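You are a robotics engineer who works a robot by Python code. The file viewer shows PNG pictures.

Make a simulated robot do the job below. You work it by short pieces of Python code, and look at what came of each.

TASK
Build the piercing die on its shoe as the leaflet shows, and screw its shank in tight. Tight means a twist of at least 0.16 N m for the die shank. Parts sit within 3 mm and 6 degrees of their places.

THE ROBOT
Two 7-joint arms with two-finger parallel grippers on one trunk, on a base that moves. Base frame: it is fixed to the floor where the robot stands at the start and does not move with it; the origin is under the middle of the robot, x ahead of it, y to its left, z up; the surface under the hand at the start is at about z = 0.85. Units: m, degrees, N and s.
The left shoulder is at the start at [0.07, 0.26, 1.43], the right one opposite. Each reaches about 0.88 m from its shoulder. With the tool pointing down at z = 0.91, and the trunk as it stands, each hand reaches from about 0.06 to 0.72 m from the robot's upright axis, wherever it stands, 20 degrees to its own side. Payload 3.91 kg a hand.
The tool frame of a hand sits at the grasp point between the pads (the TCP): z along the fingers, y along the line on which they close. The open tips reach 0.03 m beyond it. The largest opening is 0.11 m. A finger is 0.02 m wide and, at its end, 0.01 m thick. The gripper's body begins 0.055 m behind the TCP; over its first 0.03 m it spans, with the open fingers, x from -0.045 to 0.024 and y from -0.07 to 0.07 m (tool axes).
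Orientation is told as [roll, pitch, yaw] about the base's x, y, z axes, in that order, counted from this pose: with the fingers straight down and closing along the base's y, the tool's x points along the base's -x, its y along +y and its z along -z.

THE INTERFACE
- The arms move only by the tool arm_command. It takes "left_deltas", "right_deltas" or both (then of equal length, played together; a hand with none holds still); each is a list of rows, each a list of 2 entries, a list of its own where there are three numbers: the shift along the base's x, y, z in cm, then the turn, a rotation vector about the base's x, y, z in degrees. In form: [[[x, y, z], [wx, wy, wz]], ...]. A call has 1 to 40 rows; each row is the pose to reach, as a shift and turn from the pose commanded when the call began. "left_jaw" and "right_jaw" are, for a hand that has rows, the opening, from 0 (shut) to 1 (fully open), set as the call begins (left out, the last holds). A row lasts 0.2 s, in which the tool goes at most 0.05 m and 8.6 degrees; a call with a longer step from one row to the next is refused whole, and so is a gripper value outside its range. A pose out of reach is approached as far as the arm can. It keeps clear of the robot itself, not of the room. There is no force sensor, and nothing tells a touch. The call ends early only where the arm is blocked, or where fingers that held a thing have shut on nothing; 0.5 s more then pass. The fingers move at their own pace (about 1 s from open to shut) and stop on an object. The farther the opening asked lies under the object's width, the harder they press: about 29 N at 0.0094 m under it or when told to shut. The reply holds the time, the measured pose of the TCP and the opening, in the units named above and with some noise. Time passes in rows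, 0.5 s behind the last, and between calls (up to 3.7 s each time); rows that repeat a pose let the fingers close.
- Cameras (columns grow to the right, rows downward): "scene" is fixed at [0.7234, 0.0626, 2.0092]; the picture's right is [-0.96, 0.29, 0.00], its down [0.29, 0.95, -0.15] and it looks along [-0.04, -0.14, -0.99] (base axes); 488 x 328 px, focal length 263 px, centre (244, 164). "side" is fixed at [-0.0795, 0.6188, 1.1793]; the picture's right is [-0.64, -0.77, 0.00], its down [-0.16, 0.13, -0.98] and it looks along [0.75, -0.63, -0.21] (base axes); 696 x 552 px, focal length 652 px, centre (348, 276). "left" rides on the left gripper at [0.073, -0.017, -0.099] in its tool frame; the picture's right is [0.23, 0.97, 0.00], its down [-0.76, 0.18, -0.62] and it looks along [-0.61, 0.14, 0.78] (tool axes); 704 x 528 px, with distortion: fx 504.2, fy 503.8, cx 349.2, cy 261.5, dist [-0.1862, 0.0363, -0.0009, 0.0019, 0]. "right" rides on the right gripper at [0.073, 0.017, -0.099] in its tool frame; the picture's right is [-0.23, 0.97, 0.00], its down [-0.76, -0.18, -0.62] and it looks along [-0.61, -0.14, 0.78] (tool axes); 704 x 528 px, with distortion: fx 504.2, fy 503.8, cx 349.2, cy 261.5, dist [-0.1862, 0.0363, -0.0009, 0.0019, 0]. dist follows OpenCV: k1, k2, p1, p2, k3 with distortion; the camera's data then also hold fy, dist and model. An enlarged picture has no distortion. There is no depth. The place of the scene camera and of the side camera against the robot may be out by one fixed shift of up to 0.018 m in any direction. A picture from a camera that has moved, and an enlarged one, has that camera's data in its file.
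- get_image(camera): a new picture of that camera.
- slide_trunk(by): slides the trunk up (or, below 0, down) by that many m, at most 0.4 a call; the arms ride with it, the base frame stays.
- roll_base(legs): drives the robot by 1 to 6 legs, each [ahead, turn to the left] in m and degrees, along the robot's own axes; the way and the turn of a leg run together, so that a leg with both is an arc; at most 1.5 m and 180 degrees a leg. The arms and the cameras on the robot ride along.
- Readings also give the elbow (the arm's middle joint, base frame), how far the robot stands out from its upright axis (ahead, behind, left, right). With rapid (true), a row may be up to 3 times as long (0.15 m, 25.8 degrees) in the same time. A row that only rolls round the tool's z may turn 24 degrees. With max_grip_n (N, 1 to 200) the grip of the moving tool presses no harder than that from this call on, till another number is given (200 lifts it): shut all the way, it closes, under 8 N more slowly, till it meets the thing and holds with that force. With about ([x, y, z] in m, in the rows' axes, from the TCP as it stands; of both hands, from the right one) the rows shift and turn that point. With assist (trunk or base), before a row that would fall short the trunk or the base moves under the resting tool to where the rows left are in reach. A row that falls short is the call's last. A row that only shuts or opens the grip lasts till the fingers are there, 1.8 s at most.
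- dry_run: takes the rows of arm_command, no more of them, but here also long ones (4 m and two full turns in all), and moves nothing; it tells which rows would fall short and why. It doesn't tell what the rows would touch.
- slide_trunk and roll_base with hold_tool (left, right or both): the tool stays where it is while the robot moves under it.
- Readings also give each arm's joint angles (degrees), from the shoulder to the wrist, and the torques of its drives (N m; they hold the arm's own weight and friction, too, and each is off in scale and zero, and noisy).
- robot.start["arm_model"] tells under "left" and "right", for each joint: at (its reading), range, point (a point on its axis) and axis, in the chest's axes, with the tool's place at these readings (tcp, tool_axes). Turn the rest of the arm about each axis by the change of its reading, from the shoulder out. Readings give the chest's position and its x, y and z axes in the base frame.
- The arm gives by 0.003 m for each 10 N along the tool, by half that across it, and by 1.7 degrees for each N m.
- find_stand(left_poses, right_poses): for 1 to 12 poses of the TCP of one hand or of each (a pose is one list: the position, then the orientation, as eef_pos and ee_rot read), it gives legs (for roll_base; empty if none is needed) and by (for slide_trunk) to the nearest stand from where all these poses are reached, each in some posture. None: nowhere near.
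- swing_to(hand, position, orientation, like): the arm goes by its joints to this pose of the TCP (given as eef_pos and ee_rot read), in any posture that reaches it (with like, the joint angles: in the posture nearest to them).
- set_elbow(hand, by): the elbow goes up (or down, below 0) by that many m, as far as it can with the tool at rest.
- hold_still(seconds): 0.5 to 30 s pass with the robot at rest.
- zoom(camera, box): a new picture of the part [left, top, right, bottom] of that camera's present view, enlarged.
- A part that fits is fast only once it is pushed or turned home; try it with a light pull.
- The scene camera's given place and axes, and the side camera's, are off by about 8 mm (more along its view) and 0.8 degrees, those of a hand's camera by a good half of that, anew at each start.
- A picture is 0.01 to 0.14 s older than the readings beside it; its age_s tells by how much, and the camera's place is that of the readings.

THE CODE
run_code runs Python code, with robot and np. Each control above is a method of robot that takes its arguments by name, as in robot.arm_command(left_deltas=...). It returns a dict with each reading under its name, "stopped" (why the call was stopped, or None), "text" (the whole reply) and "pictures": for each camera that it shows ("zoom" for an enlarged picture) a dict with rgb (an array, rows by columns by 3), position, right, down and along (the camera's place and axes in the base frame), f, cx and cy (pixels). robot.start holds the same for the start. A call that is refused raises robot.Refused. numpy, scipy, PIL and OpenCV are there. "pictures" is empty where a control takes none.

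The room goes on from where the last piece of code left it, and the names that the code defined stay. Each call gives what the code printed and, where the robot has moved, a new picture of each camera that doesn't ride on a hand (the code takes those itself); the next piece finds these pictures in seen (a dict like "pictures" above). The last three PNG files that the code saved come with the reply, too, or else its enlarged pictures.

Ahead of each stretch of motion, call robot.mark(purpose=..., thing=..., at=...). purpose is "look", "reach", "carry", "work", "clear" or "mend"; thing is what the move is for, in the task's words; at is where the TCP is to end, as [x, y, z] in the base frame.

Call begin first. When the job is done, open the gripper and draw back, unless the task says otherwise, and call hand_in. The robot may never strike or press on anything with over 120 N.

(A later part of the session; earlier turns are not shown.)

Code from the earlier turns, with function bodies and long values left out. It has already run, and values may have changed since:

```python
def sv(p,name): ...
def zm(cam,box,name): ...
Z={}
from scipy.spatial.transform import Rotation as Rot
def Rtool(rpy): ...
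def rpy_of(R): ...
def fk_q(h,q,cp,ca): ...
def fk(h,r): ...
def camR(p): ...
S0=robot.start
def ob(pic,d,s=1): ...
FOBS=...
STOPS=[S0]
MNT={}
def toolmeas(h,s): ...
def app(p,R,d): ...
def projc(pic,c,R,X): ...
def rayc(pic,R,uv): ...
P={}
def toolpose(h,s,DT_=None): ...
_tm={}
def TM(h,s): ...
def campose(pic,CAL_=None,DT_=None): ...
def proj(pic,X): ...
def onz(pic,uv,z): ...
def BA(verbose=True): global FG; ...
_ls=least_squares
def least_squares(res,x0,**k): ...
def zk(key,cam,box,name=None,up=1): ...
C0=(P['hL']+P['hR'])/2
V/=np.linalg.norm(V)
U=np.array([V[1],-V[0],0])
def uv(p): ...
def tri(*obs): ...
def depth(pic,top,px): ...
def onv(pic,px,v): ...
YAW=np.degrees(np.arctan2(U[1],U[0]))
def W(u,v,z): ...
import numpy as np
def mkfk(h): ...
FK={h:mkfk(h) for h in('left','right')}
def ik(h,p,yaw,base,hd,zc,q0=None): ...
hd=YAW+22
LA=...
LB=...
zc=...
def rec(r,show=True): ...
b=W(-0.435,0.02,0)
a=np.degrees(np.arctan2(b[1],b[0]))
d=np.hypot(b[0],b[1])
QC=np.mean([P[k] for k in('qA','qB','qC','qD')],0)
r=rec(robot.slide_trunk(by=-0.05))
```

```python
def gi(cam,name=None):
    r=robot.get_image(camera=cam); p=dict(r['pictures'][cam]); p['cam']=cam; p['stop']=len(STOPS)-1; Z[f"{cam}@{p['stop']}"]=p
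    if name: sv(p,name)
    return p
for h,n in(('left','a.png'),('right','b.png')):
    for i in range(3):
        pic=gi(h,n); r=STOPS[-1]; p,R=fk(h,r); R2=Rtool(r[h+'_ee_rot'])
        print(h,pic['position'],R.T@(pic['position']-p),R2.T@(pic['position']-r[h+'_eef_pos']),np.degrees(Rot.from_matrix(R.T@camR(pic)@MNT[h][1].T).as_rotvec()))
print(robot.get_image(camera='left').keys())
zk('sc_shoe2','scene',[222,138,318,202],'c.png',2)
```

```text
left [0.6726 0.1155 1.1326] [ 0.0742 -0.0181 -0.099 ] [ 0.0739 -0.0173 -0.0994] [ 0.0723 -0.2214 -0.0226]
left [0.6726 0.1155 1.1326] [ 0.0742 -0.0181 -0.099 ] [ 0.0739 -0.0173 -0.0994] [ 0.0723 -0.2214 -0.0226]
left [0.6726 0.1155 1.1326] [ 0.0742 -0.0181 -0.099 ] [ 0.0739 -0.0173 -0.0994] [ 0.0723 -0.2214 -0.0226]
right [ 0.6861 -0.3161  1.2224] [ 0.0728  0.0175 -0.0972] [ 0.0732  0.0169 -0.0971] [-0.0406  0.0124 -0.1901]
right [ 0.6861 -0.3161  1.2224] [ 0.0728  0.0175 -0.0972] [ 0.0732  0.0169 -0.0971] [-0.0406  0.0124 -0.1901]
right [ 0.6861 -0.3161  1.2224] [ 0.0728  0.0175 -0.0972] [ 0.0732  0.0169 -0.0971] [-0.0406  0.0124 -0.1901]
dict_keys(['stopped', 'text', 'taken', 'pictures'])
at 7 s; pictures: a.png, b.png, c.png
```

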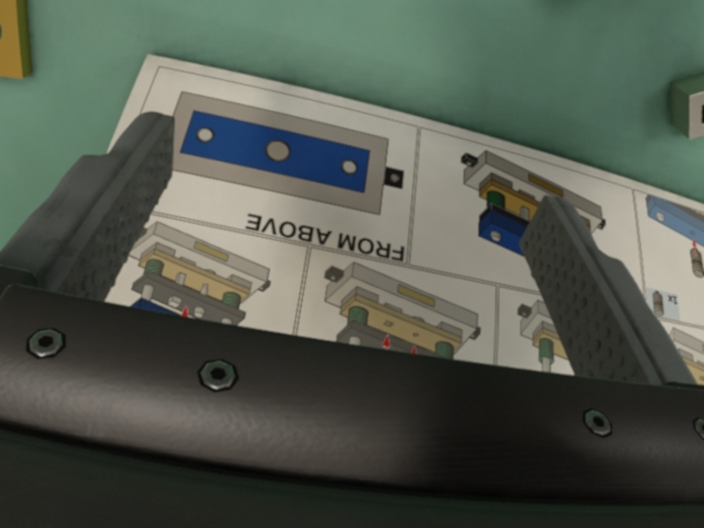

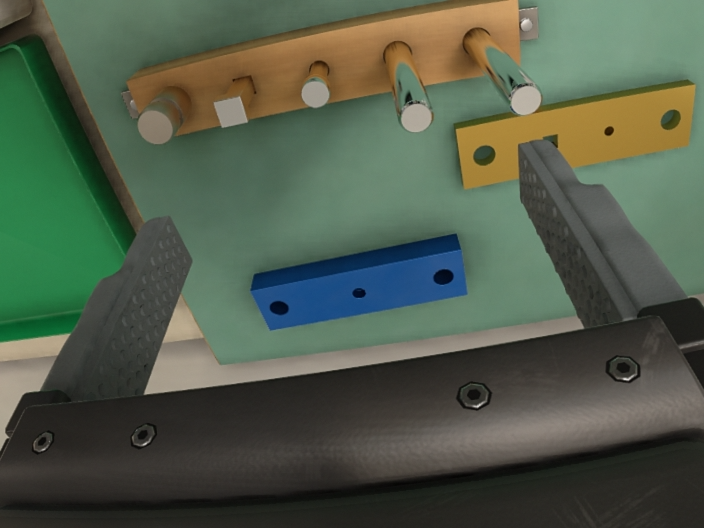

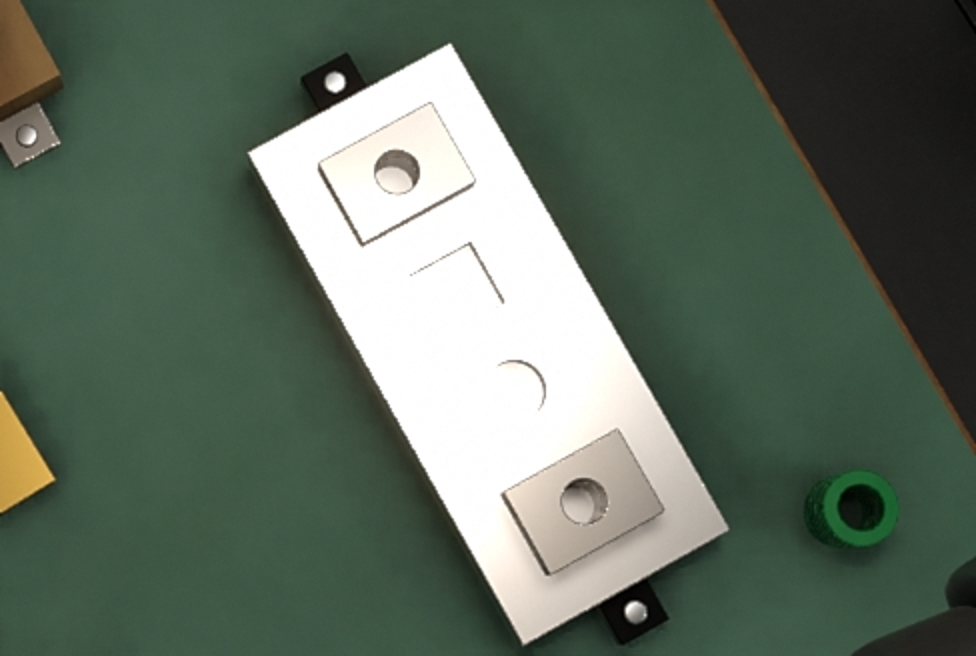

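```python
zk('r2_rack','right',[110,0,560,170],'a.png')
zk('r2_pl','right',[240,60,704,340],'b.png')
zk('si2_lf','side',[170,195,286,287],'c.png')
from scipy.interpolate import PchipInterpolator
CMD={}
def path_rows(p0,R0_,wps,vmax=0.03,wmax=7.0,blend=0.03,minrows=2):
    # wps: list of (pos, Rmatrix or cumulative yaw change)
    pts=[np.array(p0,float)]+[np.array(w[0],float) for w in wps]
    rv=[np.zeros(3)]
    for w in wps:
        if w[1] is None: rv.append(rv[-1].copy())
        elif np.ndim(w[1])==0: rv.append(np.array([0,0,float(w[1])]))
        elif np.ndim(w[1])==1: rv.append(np.array(w[1],float))
        else: rv.append(np.degrees(Rot.from_matrix(w[1]@R0_.T).as_rotvec()))
    X=np.c_[np.array(pts),np.array(rv)]
    seg=np.array([max(np.linalg.norm(X[i+1,:3]-X[i,:3])/(wps[i][2] if len(wps[i])>2 else vmax),np.linalg.norm(X[i+1,3:]-X[i,3:])/wmax,1e-3) for i in range(len(wps))])
    T=np.r_[0,np.cumsum(seg)]
    k=1.5  # smoothing window, rows
    n=max(minrows,int(np.ceil(T[-1]+k))); ts=np.linspace(0,T[-1]+k,n+1)[1:]
    rows=[]
    for t in ts:
        tt=np.clip(np.linspace(t-k,t,21),0,T[-1]); x=np.array([np.interp(tt,T,X[:,j]).mean() for j in range(6)])
        rows.append([[round(float(a),4) for a in (x[:3]-pts[0])*100],[round(float(a),3) for a in x[3:]]])
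    return rows
for h in('left','right'):
    CMD[h]=[np.mean([STOPS[2][h+'_eef_pos'],fk(h,STOPS[2])[0],np.array(STOPS[1][h+'_eef_pos'])-[0,0,.05]],0),Rtool([0,0,14.2])]
e=P['qD']-P['qA']; e2=P['qC']-P['qB']; e3=P['qA']-P['qB']; e4=P['qD']-P['qC']
print([ (np.degrees(np.arctan2(x[1],x[0])),np.linalg.norm(x)) for x in(e,e2,e3,e4)])
rows=path_rows(*CMD['left'],[(np.r_[QC[:2],0.96],Rtool([0,0,-42.3]))])
print(len(rows),robot.dry_run(left_deltas=rows)['text'])
rows=path_rows(*CMD['left'],[(np.r_[QC[:2],0.96],Rtool([0,0,-42.3])),(np.r_[QC[:2],0.89],None),(np.r_[QC[:2],0.97],None),(W(0,-.025,.97),Rtool([0,0,-77.8])),(W(0,-.025,.91),None)],vmax=0.045,wmax=8)
print(len(rows),robot.dry_run(left_deltas=rows))
```

```text
[(np.float64(-42.407824893161994), np.float64(0.029030648348859097)), (np.float64(-42.30116010860129), np.float64(0.028864761704704544)), (np.float64(47.83154267826649), np.float64(0.029277182006248032)), (np.float64(47.506705938412196), np.float64(0.02922320590989333))]
10 left hand would fall short: row 1, 2, 3, 4, 5, 6, 7, 8, 9, 10 (row 1: the arm would meet the robot's body; short by 0.009 m and 2.0 degrees; another posture of the arm reaches the last pose; with assist the robot looks for a place from which the rows are in reach)
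23 {'stopped': None, 'text': "left hand would fall short: row 2, 3, 4, 5, 6, 7, 8, 9, 10, 11, 12, 13, 14, 15, 16, 17, 18, 19, 20, 21, 22, 23 (row 2: the arm would meet the robot's body; short by 0.018 m and 5.0 degrees; another posture of the arm reaches the last pose; with assist the robot looks for a place from which the rows are in reach)", 'left hand would fall short': "row 2, 3, 4, 5, 6, 7, 8, 9, 10, 11, 12, 13, 14, 15, 16, 17, 18, 19, 20, 21, 22, 23 (row 2: the arm would meet the robot's body; short by 0.018 m and 5.0 degrees; another posture of the arm reaches the last pose; with assist the robot looks for a place from which the rows are in reach)", 'pictures': {}}
at 7 s; pictures: scene, side, a.png, b.png, c.png
```

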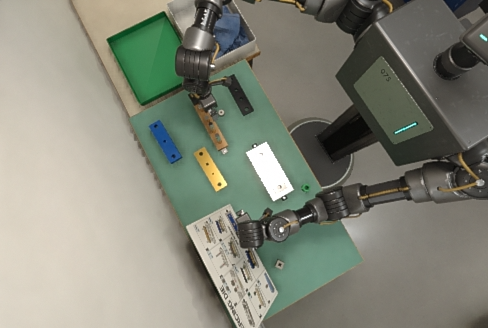

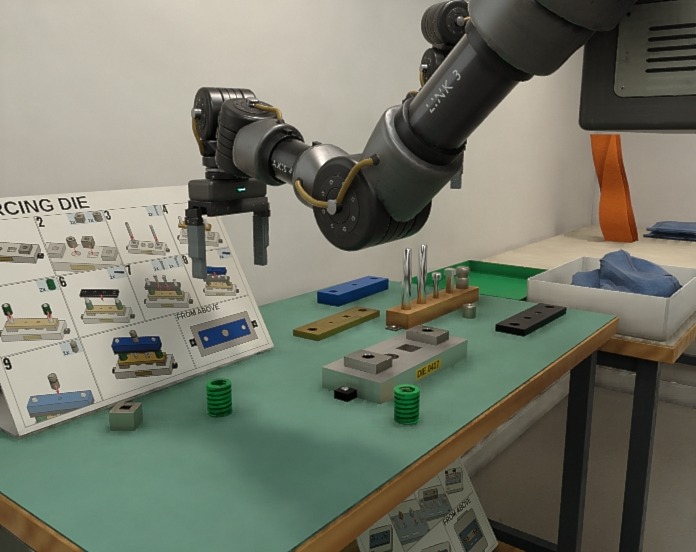

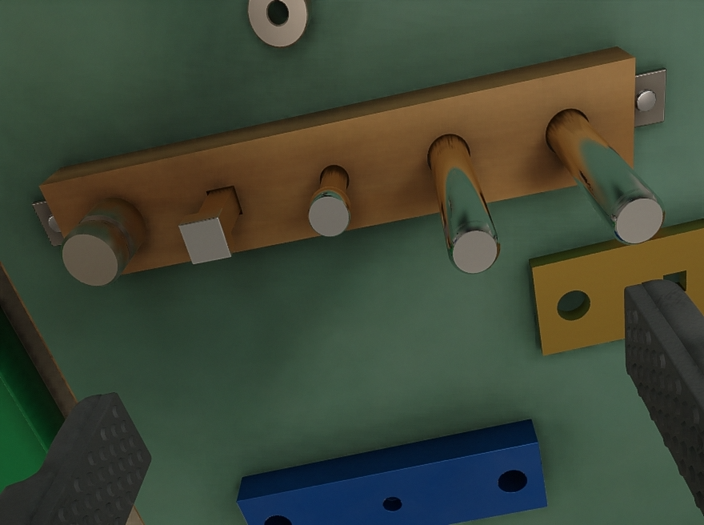

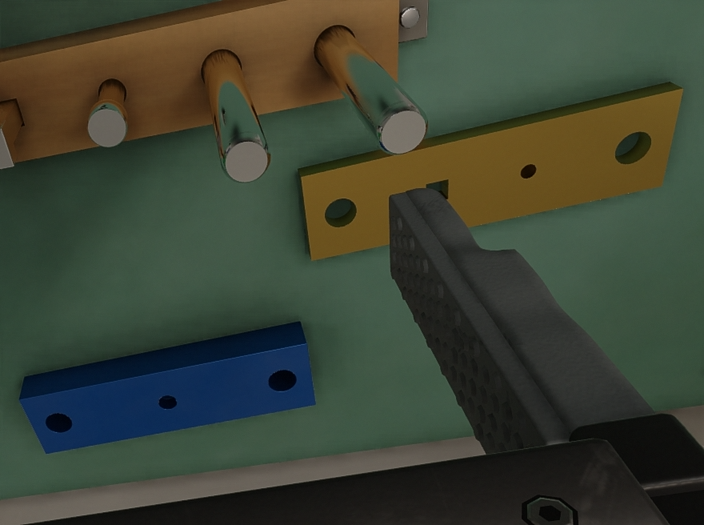

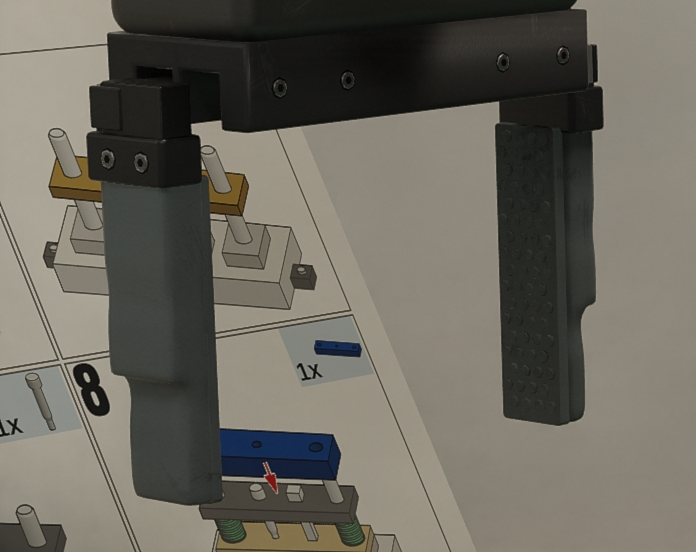

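```python
ob('r2_rack',dict(sk=(91,259),qp=(205,241),rp=(329,215),p2=(475,252),p1=(639,220),rb=(278,12),rkRN=(39,185),rkLN=(636,58),rks=(647,101),brR=(573,305),brRF=(543,355),brRN=(532,267)))
ob('r2_pl',dict(brR=(340.5,212.5),brO=(528.5,171),brL=(633,148),brRF=(312,261),brRN=(301,177),brLN=(684,89),brLF=(663,186),buR=(59,423),buC=(168,402.5),buL=(282.5,381),buRN=(20,399),buRF=(46,454),buLF=(315,404),buLN=(306,343)))
ob('sc_shoe2',dict(shRF=(247,153),shRN=(451,43),shLN=(729,530),shLF=(523,645),hR=(397,171),hL=(584,501),sp1=(861,508),bL_RF=(502,493),bL_RN=(618,429),bL_LN=(664,510),bL_LF=(549,574)),2)
FOBS+=[('si2_lf','left',2,-1,-1,(503,418)),('si2_lf','left',2,1,-1,(559,425)),('si2_lf','left',2,1,1,(223,502))]
MN0={'left':np.array([0.0735,-0.017,-0.099]),'right':np.array([0.0735,0.017,-0.098])}
def toolmeas(h,s):
    r=STOPS[s]; p,R=fk(h,r); R2=Rtool(r[h+'_ee_rot']); Rm=Rot.from_matrix([R,R2]).mean([1,2]).as_matrix()
    ps=[p,np.array(r[h+'_eef_pos'])]
    for pic in Z.values():
        if pic['cam']==h and pic.get('stop')==s: ps.append(pic['position']-Rm@MN0[h]); break
    return np.mean(ps,0),Rm
_tm.clear()
BA()
for n in ['hL','hR','rb','p1','p2','sp1','sp2','qA','qC','shLN_b']: print(n,P[n])
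r=STOPS[-1]; q0=np.array(r['left_joint angles'])
q1=ik('left',np.r_[QC[:2],0.96],-42.3,r['chest position'],14.2,1.38)[0]; print(q1)
for t in np.linspace(0,1,11):
    p,R=fk_q('left',q0+(q1-q0)*t,r['chest position'],r['chest axes']); print(uv(p),rpy_of(R).round(0))
```

```text
si_shoe rms 0.67 []
sc_shoe rms 0.49 []
r_shoe rms 0.51 []
r_rack rms 0.44 []
sc_rack rms 0.19 []
si_rack rms 0.44 []
si_plates rms 0.36 []
sc_brass rms 0.15 []
sc_blue rms 0.18 []
sc_black rms 0.23 []
si_black rms 0.64 []
r_black rms 0.57 []
si_left rms 0.60 []
l_parts rms 0.46 []
sc_left rms 0.50 []
r2_rack rms 0.39 []
r2_pl rms 0.40 []
sc_shoe2 rms 0.40 []
cost 54.99748618395431 FG [0.0097 0.0007 0.0305]
side [ -1.5655 -11.2742   6.1839] [ 0.0259  0.2988 -0.0208]
scene [-11.6713  -3.6987  -4.3407] [-0.3814  0.0984 -0.2683]
left [-4.0127  1.0938 -0.33  ] [-0.1189  0.1002  0.0657]
right [  2.0853  -3.2619 -10.2575] [ 0.499   0.0959 -0.1789]
('left', 0) [ 0.04  0.   -0.13] [-0.02  0.01 -0.  ]
('left', 2) [ 0.06 -0.01  0.28] [ 0.01  0.   -0.02]
('right', 0) [-0.36  0.17 -0.26] [-0.02 -0.02  0.06]
('right', 2) [ 0.3  -0.07  0.13] [ 0.01  0.04 -0.03]
hL [0.5687 0.0389 0.8943]
hR [ 0.6026 -0.117   0.8943]
rb [ 0.7155 -0.3563  0.8734]
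p1 [ 0.7592 -0.2262  0.994 ]
p2 [ 0.7709 -0.2796  0.9939]
sp1 [0.4575 0.0744 0.8897]
sp2 [0.6239 0.2407 0.8897]
qA [0.6605 0.367  0.8734]
qC [0.6622 0.3259 0.8734]
shLN_b [0.5113 0.0676 0.8498]
[  83.   29. -113.   66.  -64.    5.   73.]
[0.1913 0.1535 1.0337] [-0. -0. 14.]
[0.2459 0.1464 1.068 ] [  7. -16.   7.]
[0.286  0.1291 1.0989] [ 16. -29.  -4.]
[0.3101 0.107  1.1172] [ 25. -37. -19.]
[0.3192 0.0888 1.1174] [ 32. -39. -34.]
[0.3158 0.0836 1.0986] [ 35. -37. -47.]
[0.302  0.0989 1.0655] [ 33. -32. -54.]
[0.279  0.1381 1.0262] [ 27. -25. -56.]
[0.2466 0.1997 0.9902] [ 18. -18. -55.]
[0.2043 0.2773 0.9657] [  8.  -9. -50.]
[0.1519 0.3614 0.9578] [ -0.   1. -42.]
at 7 s; pictures: none, as the robot has not moved
```

```python
def jac(h,q):
    f,_=FK[h]; p,R,e=f(q); J=np.zeros((6,7))
    for i in range(7):
        d=np.zeros(7); d[i]=0.01; p2,R2,_=f(q+d); J[:,i]=np.r_[p2-p,Rot.from_matrix(R2@R.T).as_rotvec()]/np.radians(0.01)
    return J
def selfmotion(h,q,sgn,n=60):
    f,rg=FK[h]; p0,R0_,_=f(q); prev=None; q=q.copy()
    for k in range(n):
        J=jac(h,q); nv=np.linalg.svd(J)[2][-1]
        if prev is None: nv*=sgn*np.sign(nv[2])
        elif nv@prev<0: nv=-nv
        prev=nv; q=q+nv*5
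        for _ in range(3):
            p,R,e=f(q); q+=np.degrees(np.linalg.pinv(jac(h,q))@np.r_[p0-p,Rot.from_matrix(R0_@R.T).as_rotvec()])
        if k%3==0: print(q.round(0),(e+[0,0,1.38]).round(3))
selfmotion('left',q0,-1)
```

```text
[  42.  -11.   -7.   70.   -8. -114.   20.] [0.342 0.185 1.127]
[  43.   -9.  -13.   71.    4. -114.   12.] [0.344 0.192 1.126]
[  43.   -8.  -18.   70.   16. -114.    4.] [0.347 0.198 1.128]
[  44.   -7.  -23.   69.   27. -115.   -4.] [0.352 0.203 1.133]
[  46.   -6.  -28.   67.   38. -116.  -12.] [0.358 0.206 1.139]
[  48.   -5.  -33.   64.   50. -117.  -20.] [0.365 0.208 1.147]
[  50.   -5.  -37.   60.   60. -119.  -28.] [0.373 0.208 1.158]
[  52.   -5.  -42.   56.   71. -121.  -36.] [0.381 0.206 1.169]
[  55.   -5.  -47.   50.   80. -124.  -44.] [0.389 0.202 1.183]
[  58.   -6.  -51.   43.   89. -128.  -51.] [0.396 0.194 1.197]
[  60.   -8.  -55.   35.   97. -132.  -59.] [0.401 0.183 1.212]
[  62.  -11.  -53.   27.  102. -132.  -67.] [0.403 0.164 1.226]
[  63.  -14.  -44.   23.  103. -124.  -72.] [0.403 0.149 1.236]
[  63.  -16.  -33.   22.  104. -114.  -75.] [0.402 0.14  1.242]
[  64.  -18.  -23.   23.  103. -103.  -78.] [0.402 0.133 1.248]
[ 64. -20. -13.  24. 103. -93. -80.] [0.402 0.127 1.253]
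[ 65. -21.  -2.  25. 103. -83. -82.] [0.401 0.122 1.257]
[ 65. -23.   8.  27. 102. -73. -84.] [0.401 0.117 1.262]
[ 66. -25.  19.  30. 100. -63. -87.] [0.4   0.111 1.267]
[ 68. -26.  29.  32.  99. -53. -89.] [0.399 0.105 1.273]
at 7 s; pictures: none, as the robot has not moved
```

```python
def dry(h,wps,**k):
    rows=path_rows(*CMD[h],wps,**k); t=robot.dry_run(**{h+'_deltas':rows})['text']; print(len(rows),t); return rows
for y in(-42.3,47.7):
  for z in(0.99,0.96):
    print(y,z)
    dry('left',[(W(0.18,0.17,z),None),(np.r_[QC[:2],0.94],Rtool([0,0,y])),(np.r_[QC[:2],0.89],None),(np.r_[QC[:2],0.95],None),(W(0,-.025,.95),Rtool([0,0,y-35.5])),(W(0,-.025,.91),None)],vmax=0.04,wmax=8)
```

```text
-42.3 0.99
24 left hand would fall short: row 4, 5, 6, 7, 8, 9, 10, 11, 12, 13, 14, 15, 16, 17, 18, 19, 20, 21, 22, 23, 24 (row 4: the arm would meet the robot's body; short by 0.027 m and 8.0 degrees; another posture of the arm reaches the last pose; with assist the robot looks for a place from which the rows are in reach)
-42.3 0.96
25 left hand would fall short: row 5, 7, 8, 9, 10, 13, 14, 15, 16, 17, 18, 19, 20, 21, 22, 23, 24, 25 (row 5: the arm would meet the robot's body; short by 0.009 m and 3.0 degrees; another posture of the arm reaches the last pose; with assist the robot looks for a place from which the rows are in reach)
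47.7 0.99
22 left hand would fall short: row 17, 18, 19, 20, 21, 22 (row 17: the arm would meet the robot's body; short by 0.012 m and 1.0 degrees; another posture of the arm reaches the last pose; with assist the robot looks for a place from which the rows are in reach)
47.7 0.96
23 left hand would fall short: row 18, 19, 20, 21, 22, 23 (row 18: the arm would meet the robot's body; short by 0.019 m and 2.0 degrees; another posture of the arm reaches the last pose; with assist the robot looks for a place from which the rows are in reach)
at 7 s; pictures: scene, side
```

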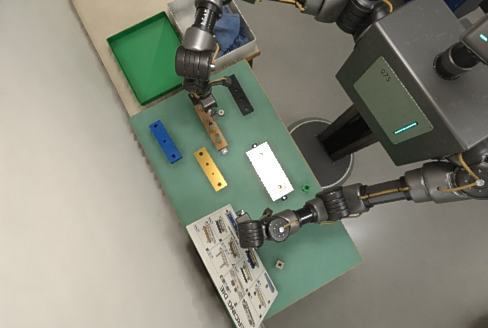

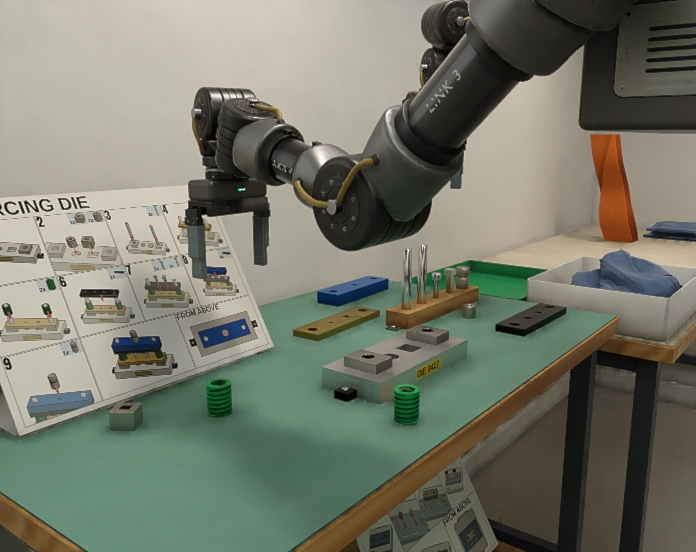

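```python
r=STOPS[-1]
for z in(0.93,0.89):
    q1=ik('left',np.r_[QC[:2],z],47.7,r['chest position'],14.2,1.38,q0)[0]; print(z,q1)
    selfmotion('left',q1,-1,48)
dry('left',[(np.r_[QC[:2],0.94],Rtool([0,0,47.7])),(np.r_[QC[:2],0.89],None),(np.r_[QC[:2],0.94],None),(W(0,-.025,.945),Rtool([0,0,102.2])),(W(0,-.025,.91),None)],vmax=0.04,wmax=8);
```

```text
0.93 [  32.    4.    1.   71.   13. -104.   17.]
[  32.    4.   -0.   71.   17. -104.   14.] [0.297 0.288 1.077]
[  33.    5.   -4.   69.   29. -104.    6.] [0.301 0.29  1.08 ]
[  34.    5.   -8.   67.   40. -105.   -3.] [0.307 0.292 1.085]
[  36.    6.  -11.   64.   51. -105.  -12.] [0.315 0.292 1.092]
[  38.    6.  -14.   61.   62. -105.  -21.] [0.325 0.29  1.1  ]
[  40.    5.  -16.   56.   72. -105.  -30.] [0.336 0.286 1.11 ]
[  43.    4.  -16.   51.   82. -104.  -40.] [0.348 0.279 1.122]
[  45.    2.  -12.   45.   89. -100.  -49.] [0.36  0.267 1.135]
[ 47.  -1.  -4.  42.  93. -93. -57.] [0.369 0.253 1.147]
[ 49.  -3.   6.  41.  94. -84. -62.] [0.376 0.241 1.157]
[ 51.  -6.  16.  41.  94. -74. -67.] [0.382 0.23  1.166]
[ 53.  -8.  26.  42.  93. -65. -71.] [0.387 0.22  1.176]
[ 55. -10.  37.  43.  91. -55. -74.] [0.392 0.211 1.186]
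[ 58. -12.  47.  45.  89. -46. -78.] [0.398 0.203 1.198]
[ 61. -14.  58.  47.  87. -37. -82.] [0.403 0.196 1.211]
[ 64. -15.  68.  49.  84. -28. -86.] [0.409 0.191 1.225]
0.89 [ 36.   6.  15.  57. -53. -95.  71.]
[ 37.   7.  15.  56. -56. -94.  74.] [0.318 0.311 1.097]
[ 39.   8.  13.  51. -66. -92.  84.] [0.327 0.323 1.108]
[ 41.  11.   8.  47. -73. -87.  94.] [0.337 0.336 1.121]
[ 44.  14.  -0.  44. -77. -80. 102.] [0.346 0.349 1.135]
[ 46.  16. -10.  41. -80. -72. 108.] [0.354 0.361 1.149]
[ 48.  18. -20.  41. -81. -63. 114.] [0.36  0.37  1.162]
[ 51.  20. -30.  40. -81. -54. 119.] [0.366 0.377 1.174]
[ 54.  22. -41.  41. -80. -45. 124.] [0.372 0.383 1.186]
[ 56.  23. -52.  42. -79. -37. 128.] [0.378 0.388 1.198]
[ 59.  25. -63.  44. -77. -28. 133.] [0.383 0.392 1.211]
[ 62.  25. -73.  46. -75. -20. 138.] [0.388 0.395 1.224]
[ 66.  26. -84.  48. -71. -13. 143.] [0.394 0.397 1.238]
[ 69.  26. -95.  50. -67.  -6. 148.] [0.4   0.398 1.252]
[  73.   26. -105.   53.  -62.    1.  154.] [0.406 0.396 1.267]
[  76.   25. -116.   56.  -57.    6.  160.] [0.412 0.393 1.283]
[  80.   23. -126.   58.  -50.   11.  166.] [0.418 0.387 1.298]
22 left hand would fall short: row 19, 20, 21, 22 (row 19: the arm would meet the robot's body; short by 0.03 m and 4.0 degrees; the last pose is in reach with the trunk moved by -0.1 m; with assist the robot looks for a place from which the rows are in reach)
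at 7 s; pictures: scene, side
```

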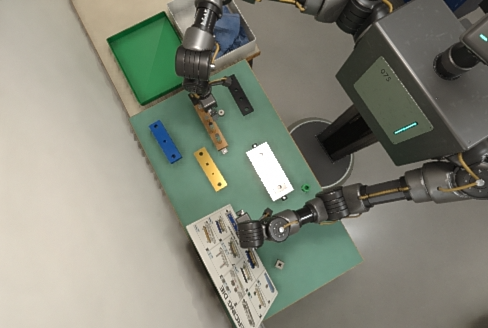

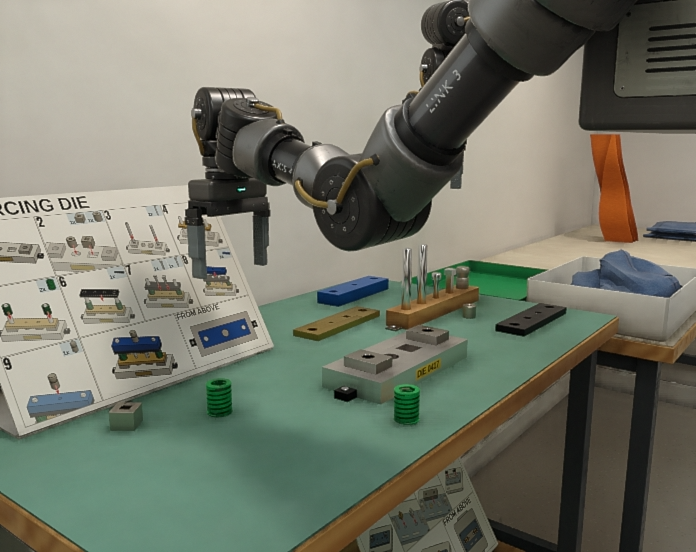

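```python
def tochest(p,R):
    r=STOPS[-1]; C=np.array(r['chest axes']).T; return C.T@(p-np.array(r['chest position'])),C.T@R
def track(h,q,p1,R1,n=30):
    f,rg=FK[h]; q=np.array(q,float); p0,R0_,_=f(q); p1,R1=tochest(p1,R1); w=Rot.from_matrix(R1@R0_.T).as_rotvec()
    for t in np.linspace(0,1,n+1)[1:]:
        pt=p0+(p1-p0)*t; Rt=Rot.from_rotvec(w*t).as_matrix()@R0_
        for _ in range(2):
            p,R,e=f(q); q+=np.degrees(np.linalg.pinv(jac(h,q))@np.r_[pt-p,Rot.from_matrix(Rt@R.T).as_rotvec()])
    return q
def sm2(h,q,n=70):
    f,rg=FK[h]; p0,R0_,_=f(q); outs=[]
    for sgn in(1,-1):
        prev=None; qq=q.copy(); Q=[]
        for k in range(n):
            nv=np.linalg.svd(jac(h,qq))[2][-1]
            if prev is None: nv*=sgn
            elif nv@prev<0: nv=-nv
            prev=nv; qq=qq+nv*5
            for _ in range(2):
                p,R,e=f(qq); qq+=np.degrees(np.linalg.pinv(jac(h,qq))@np.r_[p0-p,Rot.from_matrix(R0_@R.T).as_rotvec()])
            if (qq<rg[:,0]).any() or (qq>rg[:,1]).any(): break
            Q.append(np.r_[qq,e[2]+1.38])
        if Q: Q=np.array(Q); outs.append((Q[-1].round(2),'minq5',Q[:,4].min().round(0),'ez',Q[0,7].round(3),Q[:,7].min().round(3)))
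    return outs
for z,pitch in[(0.96,-15),(0.96,-25),(0.96,-35),(0.94,-20)]:
    q1=track('left',q0,W(0.16,0.35,z),Rtool([0,pitch,14.2])); print(z,pitch,q1.round(0),FK['left'][0](q1)[2][2]+1.38)
    for o in sm2('left',q1): print('    ',*o)
```

```text
0.96 -15 [ 26.   0.  13.  87. -18. -98.   5.] 1.0539745600132147
     [  35.52   -1.61   31.02   74.35  -83.34 -101.84   54.26    1.09] minq5 -83.0 ez 1.055 1.055
     [  34.27    6.63  -17.19   74.77   82.27 -101.74  -67.74    1.09] minq5 -14.0 ez 1.053 1.052
0.96 -25 [ 21.  -0.  14.  93. -20. -89.   6.] 1.0383454706743884
     [  96.31   28.65 -146.41   92.26  -24.71  -18.38  151.04    1.39] minq5 -84.0 ez 1.039 1.039
     [  43.57  -22.11   40.19   83.45   79.68  -60.9  -114.51    1.14] minq5 -16.0 ez 1.038 1.037
0.96 -35 [ 16.   0.  13.  97. -21. -78.   8.] 1.0254631138887302
     [  93.95   31.83 -145.86   96.82  -17.69  -32.51  146.41    1.38] minq5 -57.0 ez 1.026 1.026
     [ 30.96 -22.37  32.06  93.44  54.22 -69.45 -87.57   1.09] minq5 -18.0 ez 1.025 1.025
0.94 -20 [ 23.   1.  13.  87. -19. -90.   7.] 1.0429539649162416
     [  93.5    27.22 -144.82   86.71  -27.14  -11.7   150.27    1.38] minq5 -83.0 ez 1.044 1.044
     [  47.63  -22.41   47.62   77.06   77.95  -54.31 -115.9     1.15] minq5 -15.0 ez 1.042 1.042
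at 7 s; pictures: none, as the robot has not moved
```

```python
def go(h=None,wps=None,jaw=None,show=True,other=None,pad=0,grip=None,**k):
    plans={h:(wps,jaw)}
    if other: plans['left' if h=='right' else 'right']=other
    rows={a:path_rows(*CMD[a],w,**k) for a,(w,j) in plans.items()}
    n=max(len(x) for x in rows.values())+pad; args={}
    for a in rows:
        rows[a]+= [rows[a][-1]]*(n-len(rows[a])); args[a+'_deltas']=rows[a]
    t=robot.dry_run(**args)['text']
    if 'fall short' in t and 'would fall short: row' in t: print('DRY:',t); raise RuntimeError('dry run fails')
    for a,(w,j) in plans.items():
        if j is not None: args[a+'_jaw']=float(j)
    if grip: args['max_grip_n']=grip
    r=robot.arm_command(**args)
    for a in rows:
        CMD[a]=[CMD[a][0]+np.array(rows[a][-1][0])/100,Rot.from_rotvec(np.radians(rows[a][-1][1])).as_matrix()@CMD[a][1]]
    r=rec(r,False); r['cmd']={a:[x.copy() for x in CMD[a]] for a in CMD}; s=len(STOPS)-1
    if show:
        print('stop',s,'t',r['clock'],'rows',n,'stopped:',r['stopped'],[k for k in r if k not in S0 and k!='cmd'])
        for a in rows: rep(a)
    return r
def rep(a,s=None):
    s=len(STOPS)-1 if s is None else s; r=STOPS[s]; p,R=toolmeas(a,s)
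    print(a,'cmd uv',uv(CMD[a][0]),rpy_of(CMD[a][1]).round(2),'meas-cmd mm',((uv(p)-uv(CMD[a][0]))*1000).round(1),'rot',rpy_of(R).round(2),'gap',r[a+'_finger_gap']); print('   q',r[a+'_joint angles'],'tq',r[a+'_joint torques'])
def mark(p,t,at): robot.mark(purpose=p,thing=t,at=[round(float(x),4) for x in at])
mark('reach','square die button',np.r_[QC[:2],0.893])
r=go('left',[(W(0.15,0.35,0.97),Rtool([0,-35,14.2]))],jaw=0.45)
if r['stopped'] is None:
    r=rec(robot.set_elbow(hand='left',by=float(1.27-r['left_elbow'][2]))); print(r['text'])
```

```text
stop 3 t 9.6 rows 9 stopped: None ["left joints allow a turn about the tool's z of"]
left cmd uv [0.15 0.35 0.97] [  0.  -35.   14.2] meas-cmd mm [-0.8  0.5 -1.3] rot [ -0.01 -35.13  13.94] gap 0.0497
   q [15.5, -2.2, 16.0, 100.3, -20.5, -80.2, 4.3] tq [13.12, 1.27, -0.75, 7.27, 0.39, -0.04, -0.08]
stop 4 t 12.5 stopped: None
left eef [0.6573, 0.3356, 0.968] [0.1, -35.1, 14.0] fk [0.6566 0.334  0.9693] [  0.02 -35.1   14.07] uv [0.1482 0.3498 0.9693] gap 0.0497
   q [49.1, 46.3, -65.5, 98.0, -49.3, -47.6, 111.1] tq [16.35, 5.47, 9.12, 3.02, 1.28, -0.63, -0.16]
right eef [0.7623, -0.3143, 1.1257] [0.0, 0.0, 14.2] fk [ 0.7612 -0.315   1.1247] [ 0.02  0.1  14.18] uv [ 0.1133 -0.3066  1.1247] gap 0.1101
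   q [98.0, 43.7, -101.6, 96.1, -83.4, 5.2, 142.1] tq [18.97, -0.37, 6.14, 0.0, 0.02, -0.04, -0.38]
clock: 12.5
left_eef_pos: [0.6573, 0.3356, 0.968]
left_ee_rot: [0.1, -35.1, 14.0]
left_finger_gap: 0.0497
left_joint angles: [49.1, 46.3, -65.5, 98.0, -49.3, -47.6, 111.1]
left_joint torques: [16.35, 5.47, 9.12, 3.02, 1.28, -0.63, -0.16]
left_elbow: [0.3138, 0.4559, 1.2056]
left hand out of reach, approached as far as the arm can: row 1
right_eef_pos: [0.7623, -0.3143, 1.1257]
right_ee_rot: [0.0, 0.0, 14.2]
right_finger_gap: 0.1101
right_joint angles: [98.0, 43.7, -101.6, 96.1, -83.4, 5.2, 142.1]
right_joint torques: [18.97, -0.37, 6.14, 0.0, 0.02, -0.04, -0.38]
right_elbow: [0.6298, -0.5095, 1.4177]
trunk travel left (down, up): [-0.89, 0.05]
robot x, y, heading: [0.1585, -0.1106, 14.1]
stands out: [0.619, 0.284, 0.595, 0.575]
chest position: [0.1585, -0.1143, 1.3809]
chest axes: [[0.9696, 0.2448, -0.0001], [-0.2448, 0.9696, 0.0], [0.0001, 0.0, 1.0]]
at 12 s; pictures: scene, side
```

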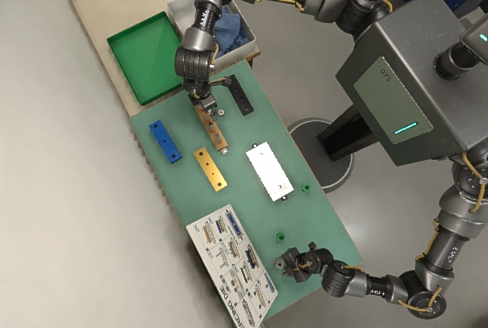

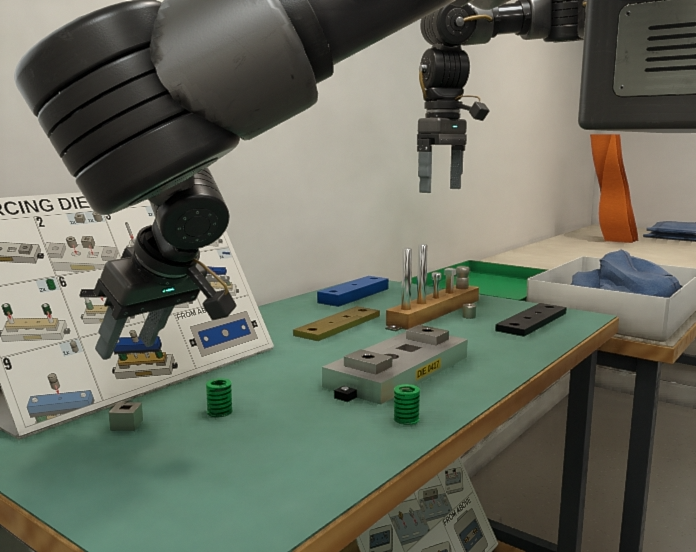

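```python
dry('left',[(np.r_[QC[:2],0.93],Rtool([0,0,-42.3])),(np.r_[QC[:2],0.89],None),(np.r_[QC[:2],0.95],None),(W(0,-.025,.955),Rtool([0,0,-77.8])),(W(0,-.025,.91),None),(W(0,-.08,1.06),None),(W(0,-.08,.95),None)],vmax=0.04,wmax=8);
r=go('left',[(np.r_[QC[:2],0.925],Rtool([0,0,-42.3]))])
gi('left','a.png')
def zat(key,cam,X,name=None,w=None,up=1):
    base=Z['si0'] if cam=='side' else Z['sc0'] if cam=='scene' else gi(cam)
    H_,W_=base['rgb'].shape[:2]; px=proj(base,np.atleast_2d(X)); c=(px.min(0)+px.max(0))/2
    w=max(w or 0,W_/6,np.ptp(px[:,0])*1.15,np.ptp(px[:,1])*1.15*W_/H_); w=min(w,W_); hh=w*H_/W_
    x0=np.clip(c[0]-w/2,0,W_-w); y0=np.clip(c[1]-hh/2,0,H_-hh)
    return zk(key,cam,[x0,y0,x0+w,y0+hh],name,up)
zat('l5_q','left',QC,'b.png',200); zat('si5','side',QC+[0,0,0.025],'c.png')
for n in('qA','qB','qC','qD'): print(n,proj('l5_q',P[n]))
```

```text
31 every row is in reach
stop 5 t 15.1 rows 11 stopped: None ["left joints allow a turn about the tool's z of"]
left cmd uv [0.1555 0.3608 0.925 ] [  0.    0.  -42.3] meas-cmd mm [-0.4 -0.3 -0.3] rot [  0.05  -0.18 -42.09] gap 0.0497
   q [67.9, 28.5, -82.8, 54.5, -75.5, -13.4, 56.8] tq [22.34, 1.49, 6.64, 1.27, 0.32, -0.59, -0.12]
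qA [543.1169 161.7761]
qB [235.8026  92.1811]
qC [177.7979 364.9092]
qD [454.9883 422.3321]
at 15 s; pictures: scene, side, a.png, b.png, c.png
```

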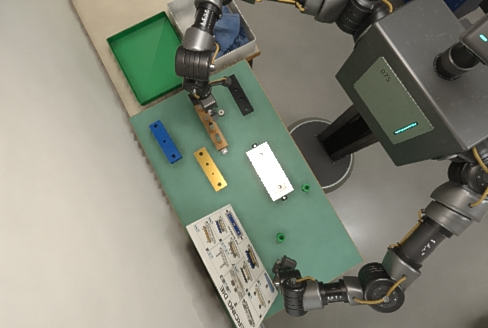

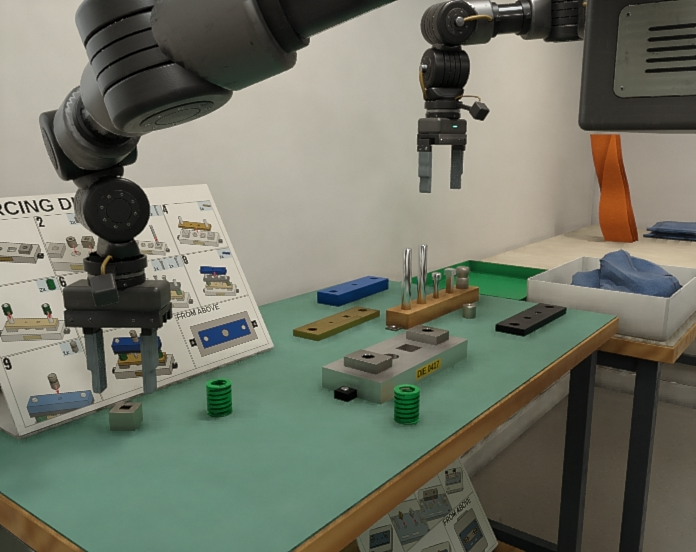

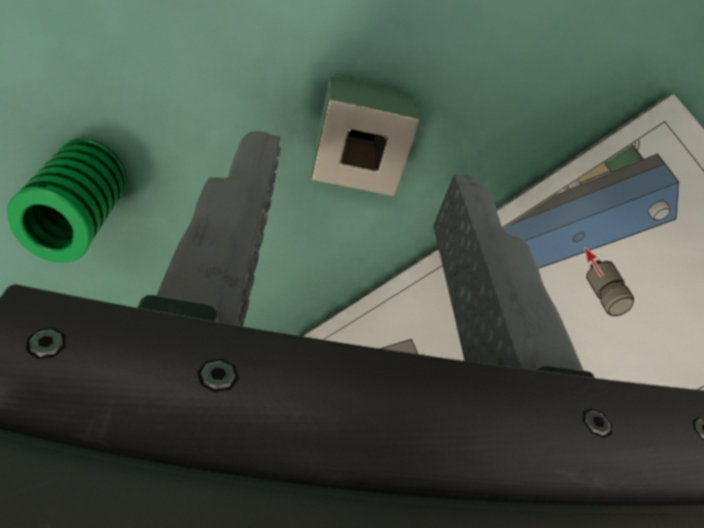

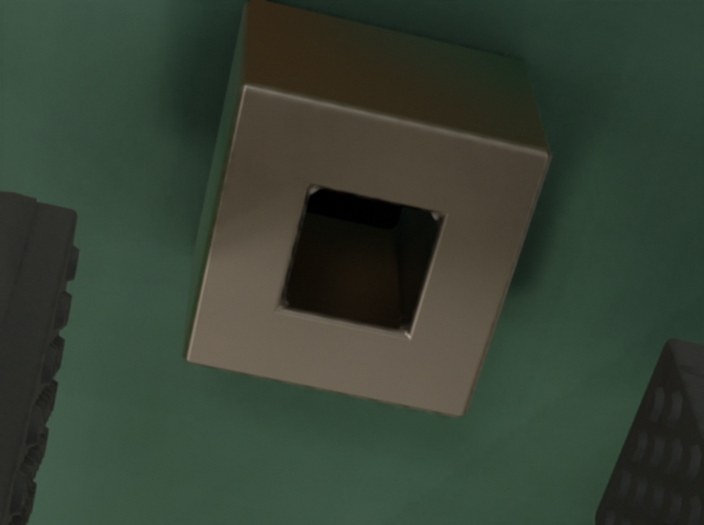

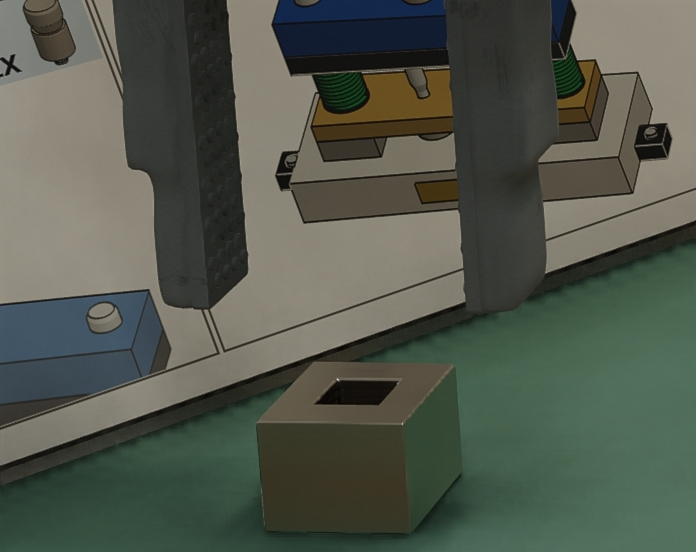

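```python
ob('l5_q',dict(qB=(244,85),qA=(550,154),qD=(462,416),qC=(187,358)))
ob('left@5',dict(sp2=(48,225)))
ob('si5',dict(qA=(257,423),qB=(404,423),qC=(456,365),qD=(314,362)))
FOBS+=[('si5','left',5,1,1,(209,308)),('si5','left',5,-1,1,(248,277)),('si5','left',5,1,-1,(466,311)),('l5_q','left',5,1,-1,(78,210)),('l5_q','left',5,1,1,(668,338))]
BA()
print(depth('r_shoe',W(0.0152,-0.010,0.88),(672,159)))
for n in ['sq_LF','sq_LN','sq_RN','sq_RF','rd','hL','hR']: print(n,uv(P[n]))
QC=np.mean([P[k] for k in('qA','qB','qC','qD')],0); p,R=toolpose('left',5); print(QC,R.T@(QC-p),p-CMD['left'][0])
e=P['qD']-P['qA']; e2=P['qC']-P['qB']; e3=P['qA']-P['qB']; e4=P['qD']-P['qC']
print([ (np.degrees(np.arctan2(x[1],x[0])).round(2),np.linalg.norm(x).round(4)) for x in(e,e2,e3,e4)])
```

```text
si_shoe rms 0.68 []
sc_shoe rms 0.49 []
r_shoe rms 0.50 []
r_rack rms 0.44 []
sc_rack rms 0.19 []
si_rack rms 0.43 []
si_plates rms 0.36 []
sc_brass rms 0.14 []
sc_blue rms 0.18 []
sc_black rms 0.23 []
si_black rms 0.63 []
r_black rms 0.56 []
si_left rms 0.76 []
l_parts rms 0.44 []
sc_left rms 0.53 []
r2_rack rms 0.40 []
r2_pl rms 0.40 []
sc_shoe2 rms 0.40 []
l5_q rms 0.36 []
left@5 rms 1.05 []
si5 rms 0.77 []
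si5 -1 1 [ 0.9019 -5.0055]
cost 64.94777878340156 FG [0.0097 0.0009 0.0305]
side [ -1.6889 -10.9285   5.2436] [ 0.0394  0.3017 -0.0029]
scene [-10.7922  -3.5221  -5.1589] [-0.379   0.0615 -0.2606]
left [-3.8412  1.0191 -0.8386] [-0.1801  0.0351  0.007 ]
right [  2.1253  -3.2744 -10.6496] [ 0.4882  0.0862 -0.1777]
('left', 0) [ 0.15  0.24 -0.15] [-0.05  0.04 -0.02]
('left', 2) [-0.08  0.12  0.29] [ 0.   -0.   -0.03]
('left', 5) [-0.3  -0.12 -0.09] [ 0.11 -0.02 -0.04]
('right', 0) [-0.21  0.08 -0.23] [-0.02 -0.02  0.06]
('right', 2) [ 0.29 -0.09  0.19] [ 0.01  0.04 -0.03]
(np.float64(0.8687), np.float64(2.6264366357219835))
sq_LF [ 0.0151 -0.0104  0.8796]
sq_LN [-0.015  -0.0089  0.8796]
sq_RN [-0.0153 -0.0393  0.8796]
sq_RF [ 0.0149 -0.0399  0.8797]
rd [-0.0007  0.0248  0.8796]
hL [-0.0002  0.0802  0.8941]
hR [ 0.     -0.0794  0.8941]
[0.6613 0.3469 0.8732] [0.0008 0.001  0.0516] [-0.0004 -0.0005 -0.0002]
[(np.float64(-42.22), np.float64(0.0292)), (np.float64(-42.09), np.float64(0.0289)), (np.float64(48.06), np.float64(0.0292)), (np.float64(47.55), np.float64(0.0292))]
at 15 s; pictures: none, as the robot has not moved
```

```python
def here(h,dz=0,du=0,dv=0): return CMD[h][0]+np.array([0,0,dz])+du*U+dv*V
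def jaw(h,j,**k): return go(h,[(here(h),None)],jaw=j,minrows=1,**k)
def jaw(h,j,grip=None):
    a={h+'_deltas':[[[0,0,0],[0,0,0]]],h+'_jaw':float(j)}
    if grip: a['max_grip_n']=grip
    r=rec(robot.arm_command(**a),False); r['cmd']={a:[x.copy() for x in CMD[a]] for a in CMD}; print('stop',len(STOPS)-1,'t',r['clock'],r['stopped']); rep(h); return r
g=np.r_[QC[:2]+[0.0004,0.0005],0.8944]
go('left',[(g,None)],vmax=0.02)
r=jaw('left',0)
zat('l7_q','left',QC,'a.png',240)
assert 0.02<r['left_finger_gap']<0.035
SQ=np.mean([P[k] for k in('sq_LF','sq_LN','sq_RN','sq_RF')],0)
mark('carry','square die button',np.r_[SQ[:2],0.913])
r=go('left',[(g+[0,0,0.065],None),(np.r_[SQ[:2],0.96],Rtool([0,0,YAW-90])),(np.r_[SQ[:2],0.931],None,0.015)])
s=len(STOPS)-1
zat(f'l{s}','left',SQ+[0,0,0.02],'b.png',300); zat(f'si{s}','side',SQ+[0,0,0.015],'c.png')
```

```text
stop 6 t 16.4 rows 4 stopped: None ["left joints allow a turn about the tool's z of"]
left cmd uv [0.156  0.3619 0.8944] [  0.    0.  -42.3] meas-cmd mm [ 0.5 -0.5 -0.4] rot [  0.08  -0.18 -42.07] gap 0.0497
   q [65.8, 26.1, -84.1, 48.2, -71.4, -12.5, 52.7] tq [22.77, 1.51, 5.78, 1.29, 0.28, -0.46, -0.13]
stop 7 t 17.4 None
left cmd uv [0.156  0.3619 0.8944] [  0.    0.  -42.3] meas-cmd mm [ 1.1 -0.2 -0.1] rot [ -0.01  -0.12 -42.49] gap 0.0295
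   q [65.9, 26.0, -84.2, 47.9, -71.4, -12.3, 52.1] tq [22.62, 2.09, 6.12, 0.92, 0.33, -0.5, -0.14]
stop 8 t 21.8 rows 20 stopped: None ["left joints allow a turn about the tool's z of"]
left cmd uv [-0.0001 -0.0246  0.931 ] [  0.    0.  -77.8] meas-cmd mm [ 0.2  0.3 -0.2] rot [  0.3    0.01 -78.01] gap 0.0295
   q [76.0, -10.6, -110.1, 77.7, -70.1, -10.1, 86.8] tq [19.72, -2.27, 8.32, 1.19, 0.22, -0.58, -0.08]
at 22 s; pictures: scene, side, a.png, b.png, c.png
```

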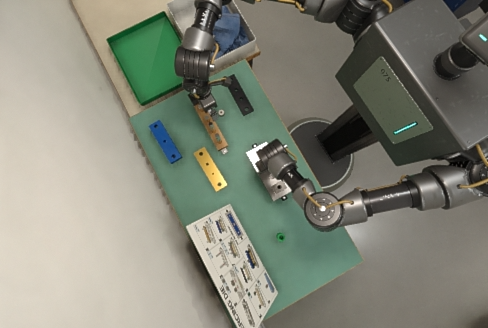

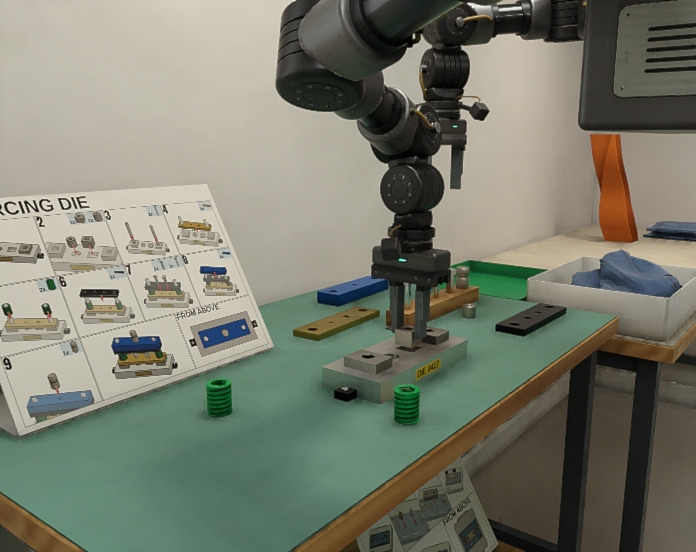

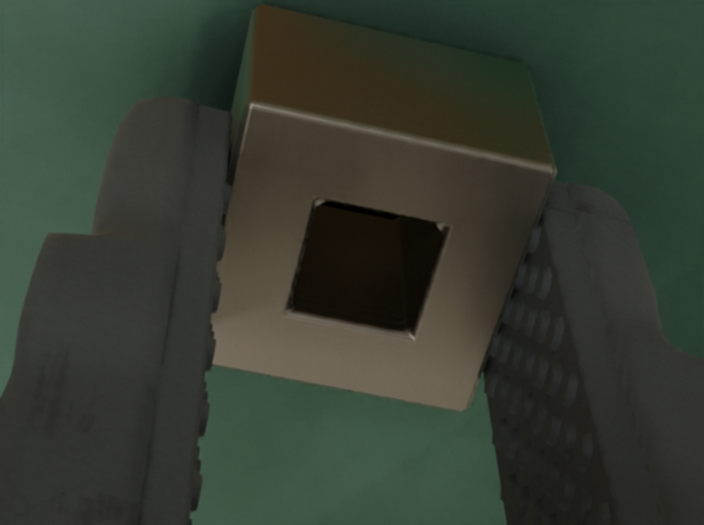

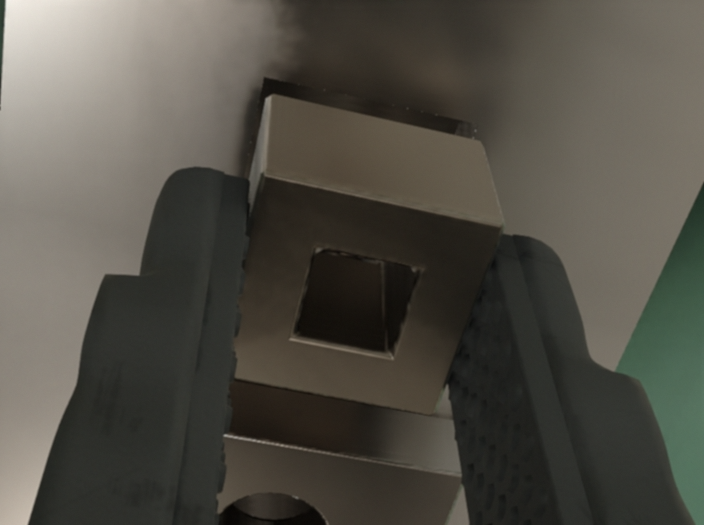

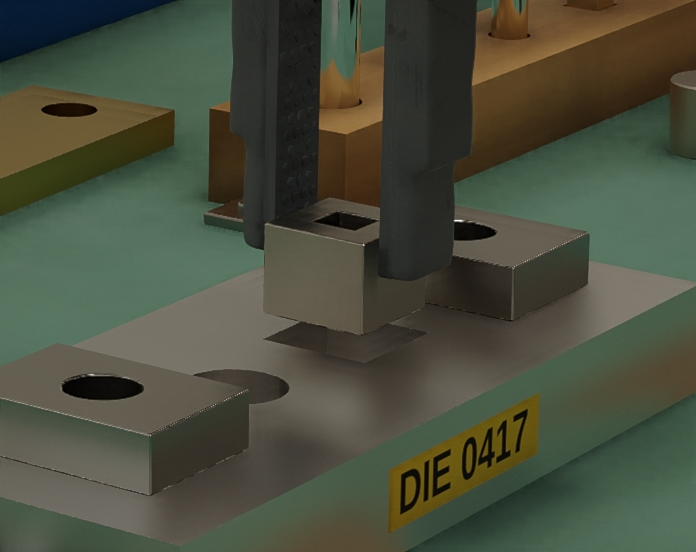

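```python
ob('l8',dict(sq_LN=(263,77),sq_LF=(474,123),bR_LF=(461,476)))
ob('si8',dict(sq_LF=(263,339),sq_LN=(362,363),sq_RN=(428,332),hL=(102.5,386),bL_LN=(150,435),bL_RN=(248,389),bR_LN=(513,268),bR_RN=(589,232)))
import time; t=time.time(); BA(); print(time.time()-t)
for n,a,b in[('LN',(262,174),(364,244)),('LF',(503,226),(264,223))]:
    x,e=tri(('l8',a),('si8',b)); print(n,uv(x),e,uv(P['sq_'+n]))
print(uv(onz('l8',(434,415),x[2])),uv(P['sq_RF']))
zk('l8w','left',[100,0,604,378],'a.png')
```

```text
si_shoe rms 0.75 []
sc_shoe rms 0.53 []
r_shoe rms 0.50 []
r_rack rms 0.44 []
sc_rack rms 0.19 []
si_rack rms 0.43 []
si_plates rms 0.36 []
sc_brass rms 0.13 []
sc_blue rms 0.18 []
sc_black rms 0.23 []
si_black rms 0.62 []
r_black rms 0.56 []
si_left rms 0.73 []
l_parts rms 0.45 []
sc_left rms 0.54 []
r2_rack rms 0.40 []
r2_pl rms 0.40 []
sc_shoe2 rms 0.41 []
l5_q rms 0.36 []
left@5 rms 1.07 []
si5 rms 0.77 []
l8 rms 0.52 []
si8 rms 0.70 []
si_rf 1 -1 [-2.6192 -0.1425]
si5 -1 1 [ 0.8838 -5.0166]
cost 72.34646648731709 FG [0.0097 0.0009 0.0306]
side [ -1.4922 -11.1188   4.8101] [ 0.0263  0.2998 -0.0089]
scene [-11.0685  -3.079   -5.1841] [-0.3551  0.0871 -0.2539]
left [-3.8589  1.0032 -0.8962] [-0.1848  0.044   0.004 ]
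right [  2.1186  -3.2097 -10.7113] [ 0.513   0.0883 -0.1776]
('left', 0) [ 0.23  0.17 -0.17] [-0.05  0.05 -0.03]
('left', 2) [-0.03  0.08  0.31] [ 0.    0.   -0.03]
('left', 5) [-0.19 -0.19 -0.04] [ 0.12 -0.02 -0.04]
('left', 8) [ 0.06  0.54 -0.02] [-0.02 -0.01 -0.01]
('right', 0) [-0.05  0.01 -0.29] [-0.02 -0.01  0.06]
('right', 2) [ 0.39 -0.08  0.23] [ 0.01  0.05 -0.03]
1.4731848239898682
LN [-0.0144 -0.0089  0.9099] [0.15, 0.15] [-0.0152 -0.009   0.8796]
LF [ 0.0149 -0.009   0.9099] [0.0, 0.0] [ 0.0147 -0.009   0.8797]
[ 0.0149 -0.0379  0.9099] [ 0.0147 -0.0398  0.8797]
at 22 s; pictures: a.png
```

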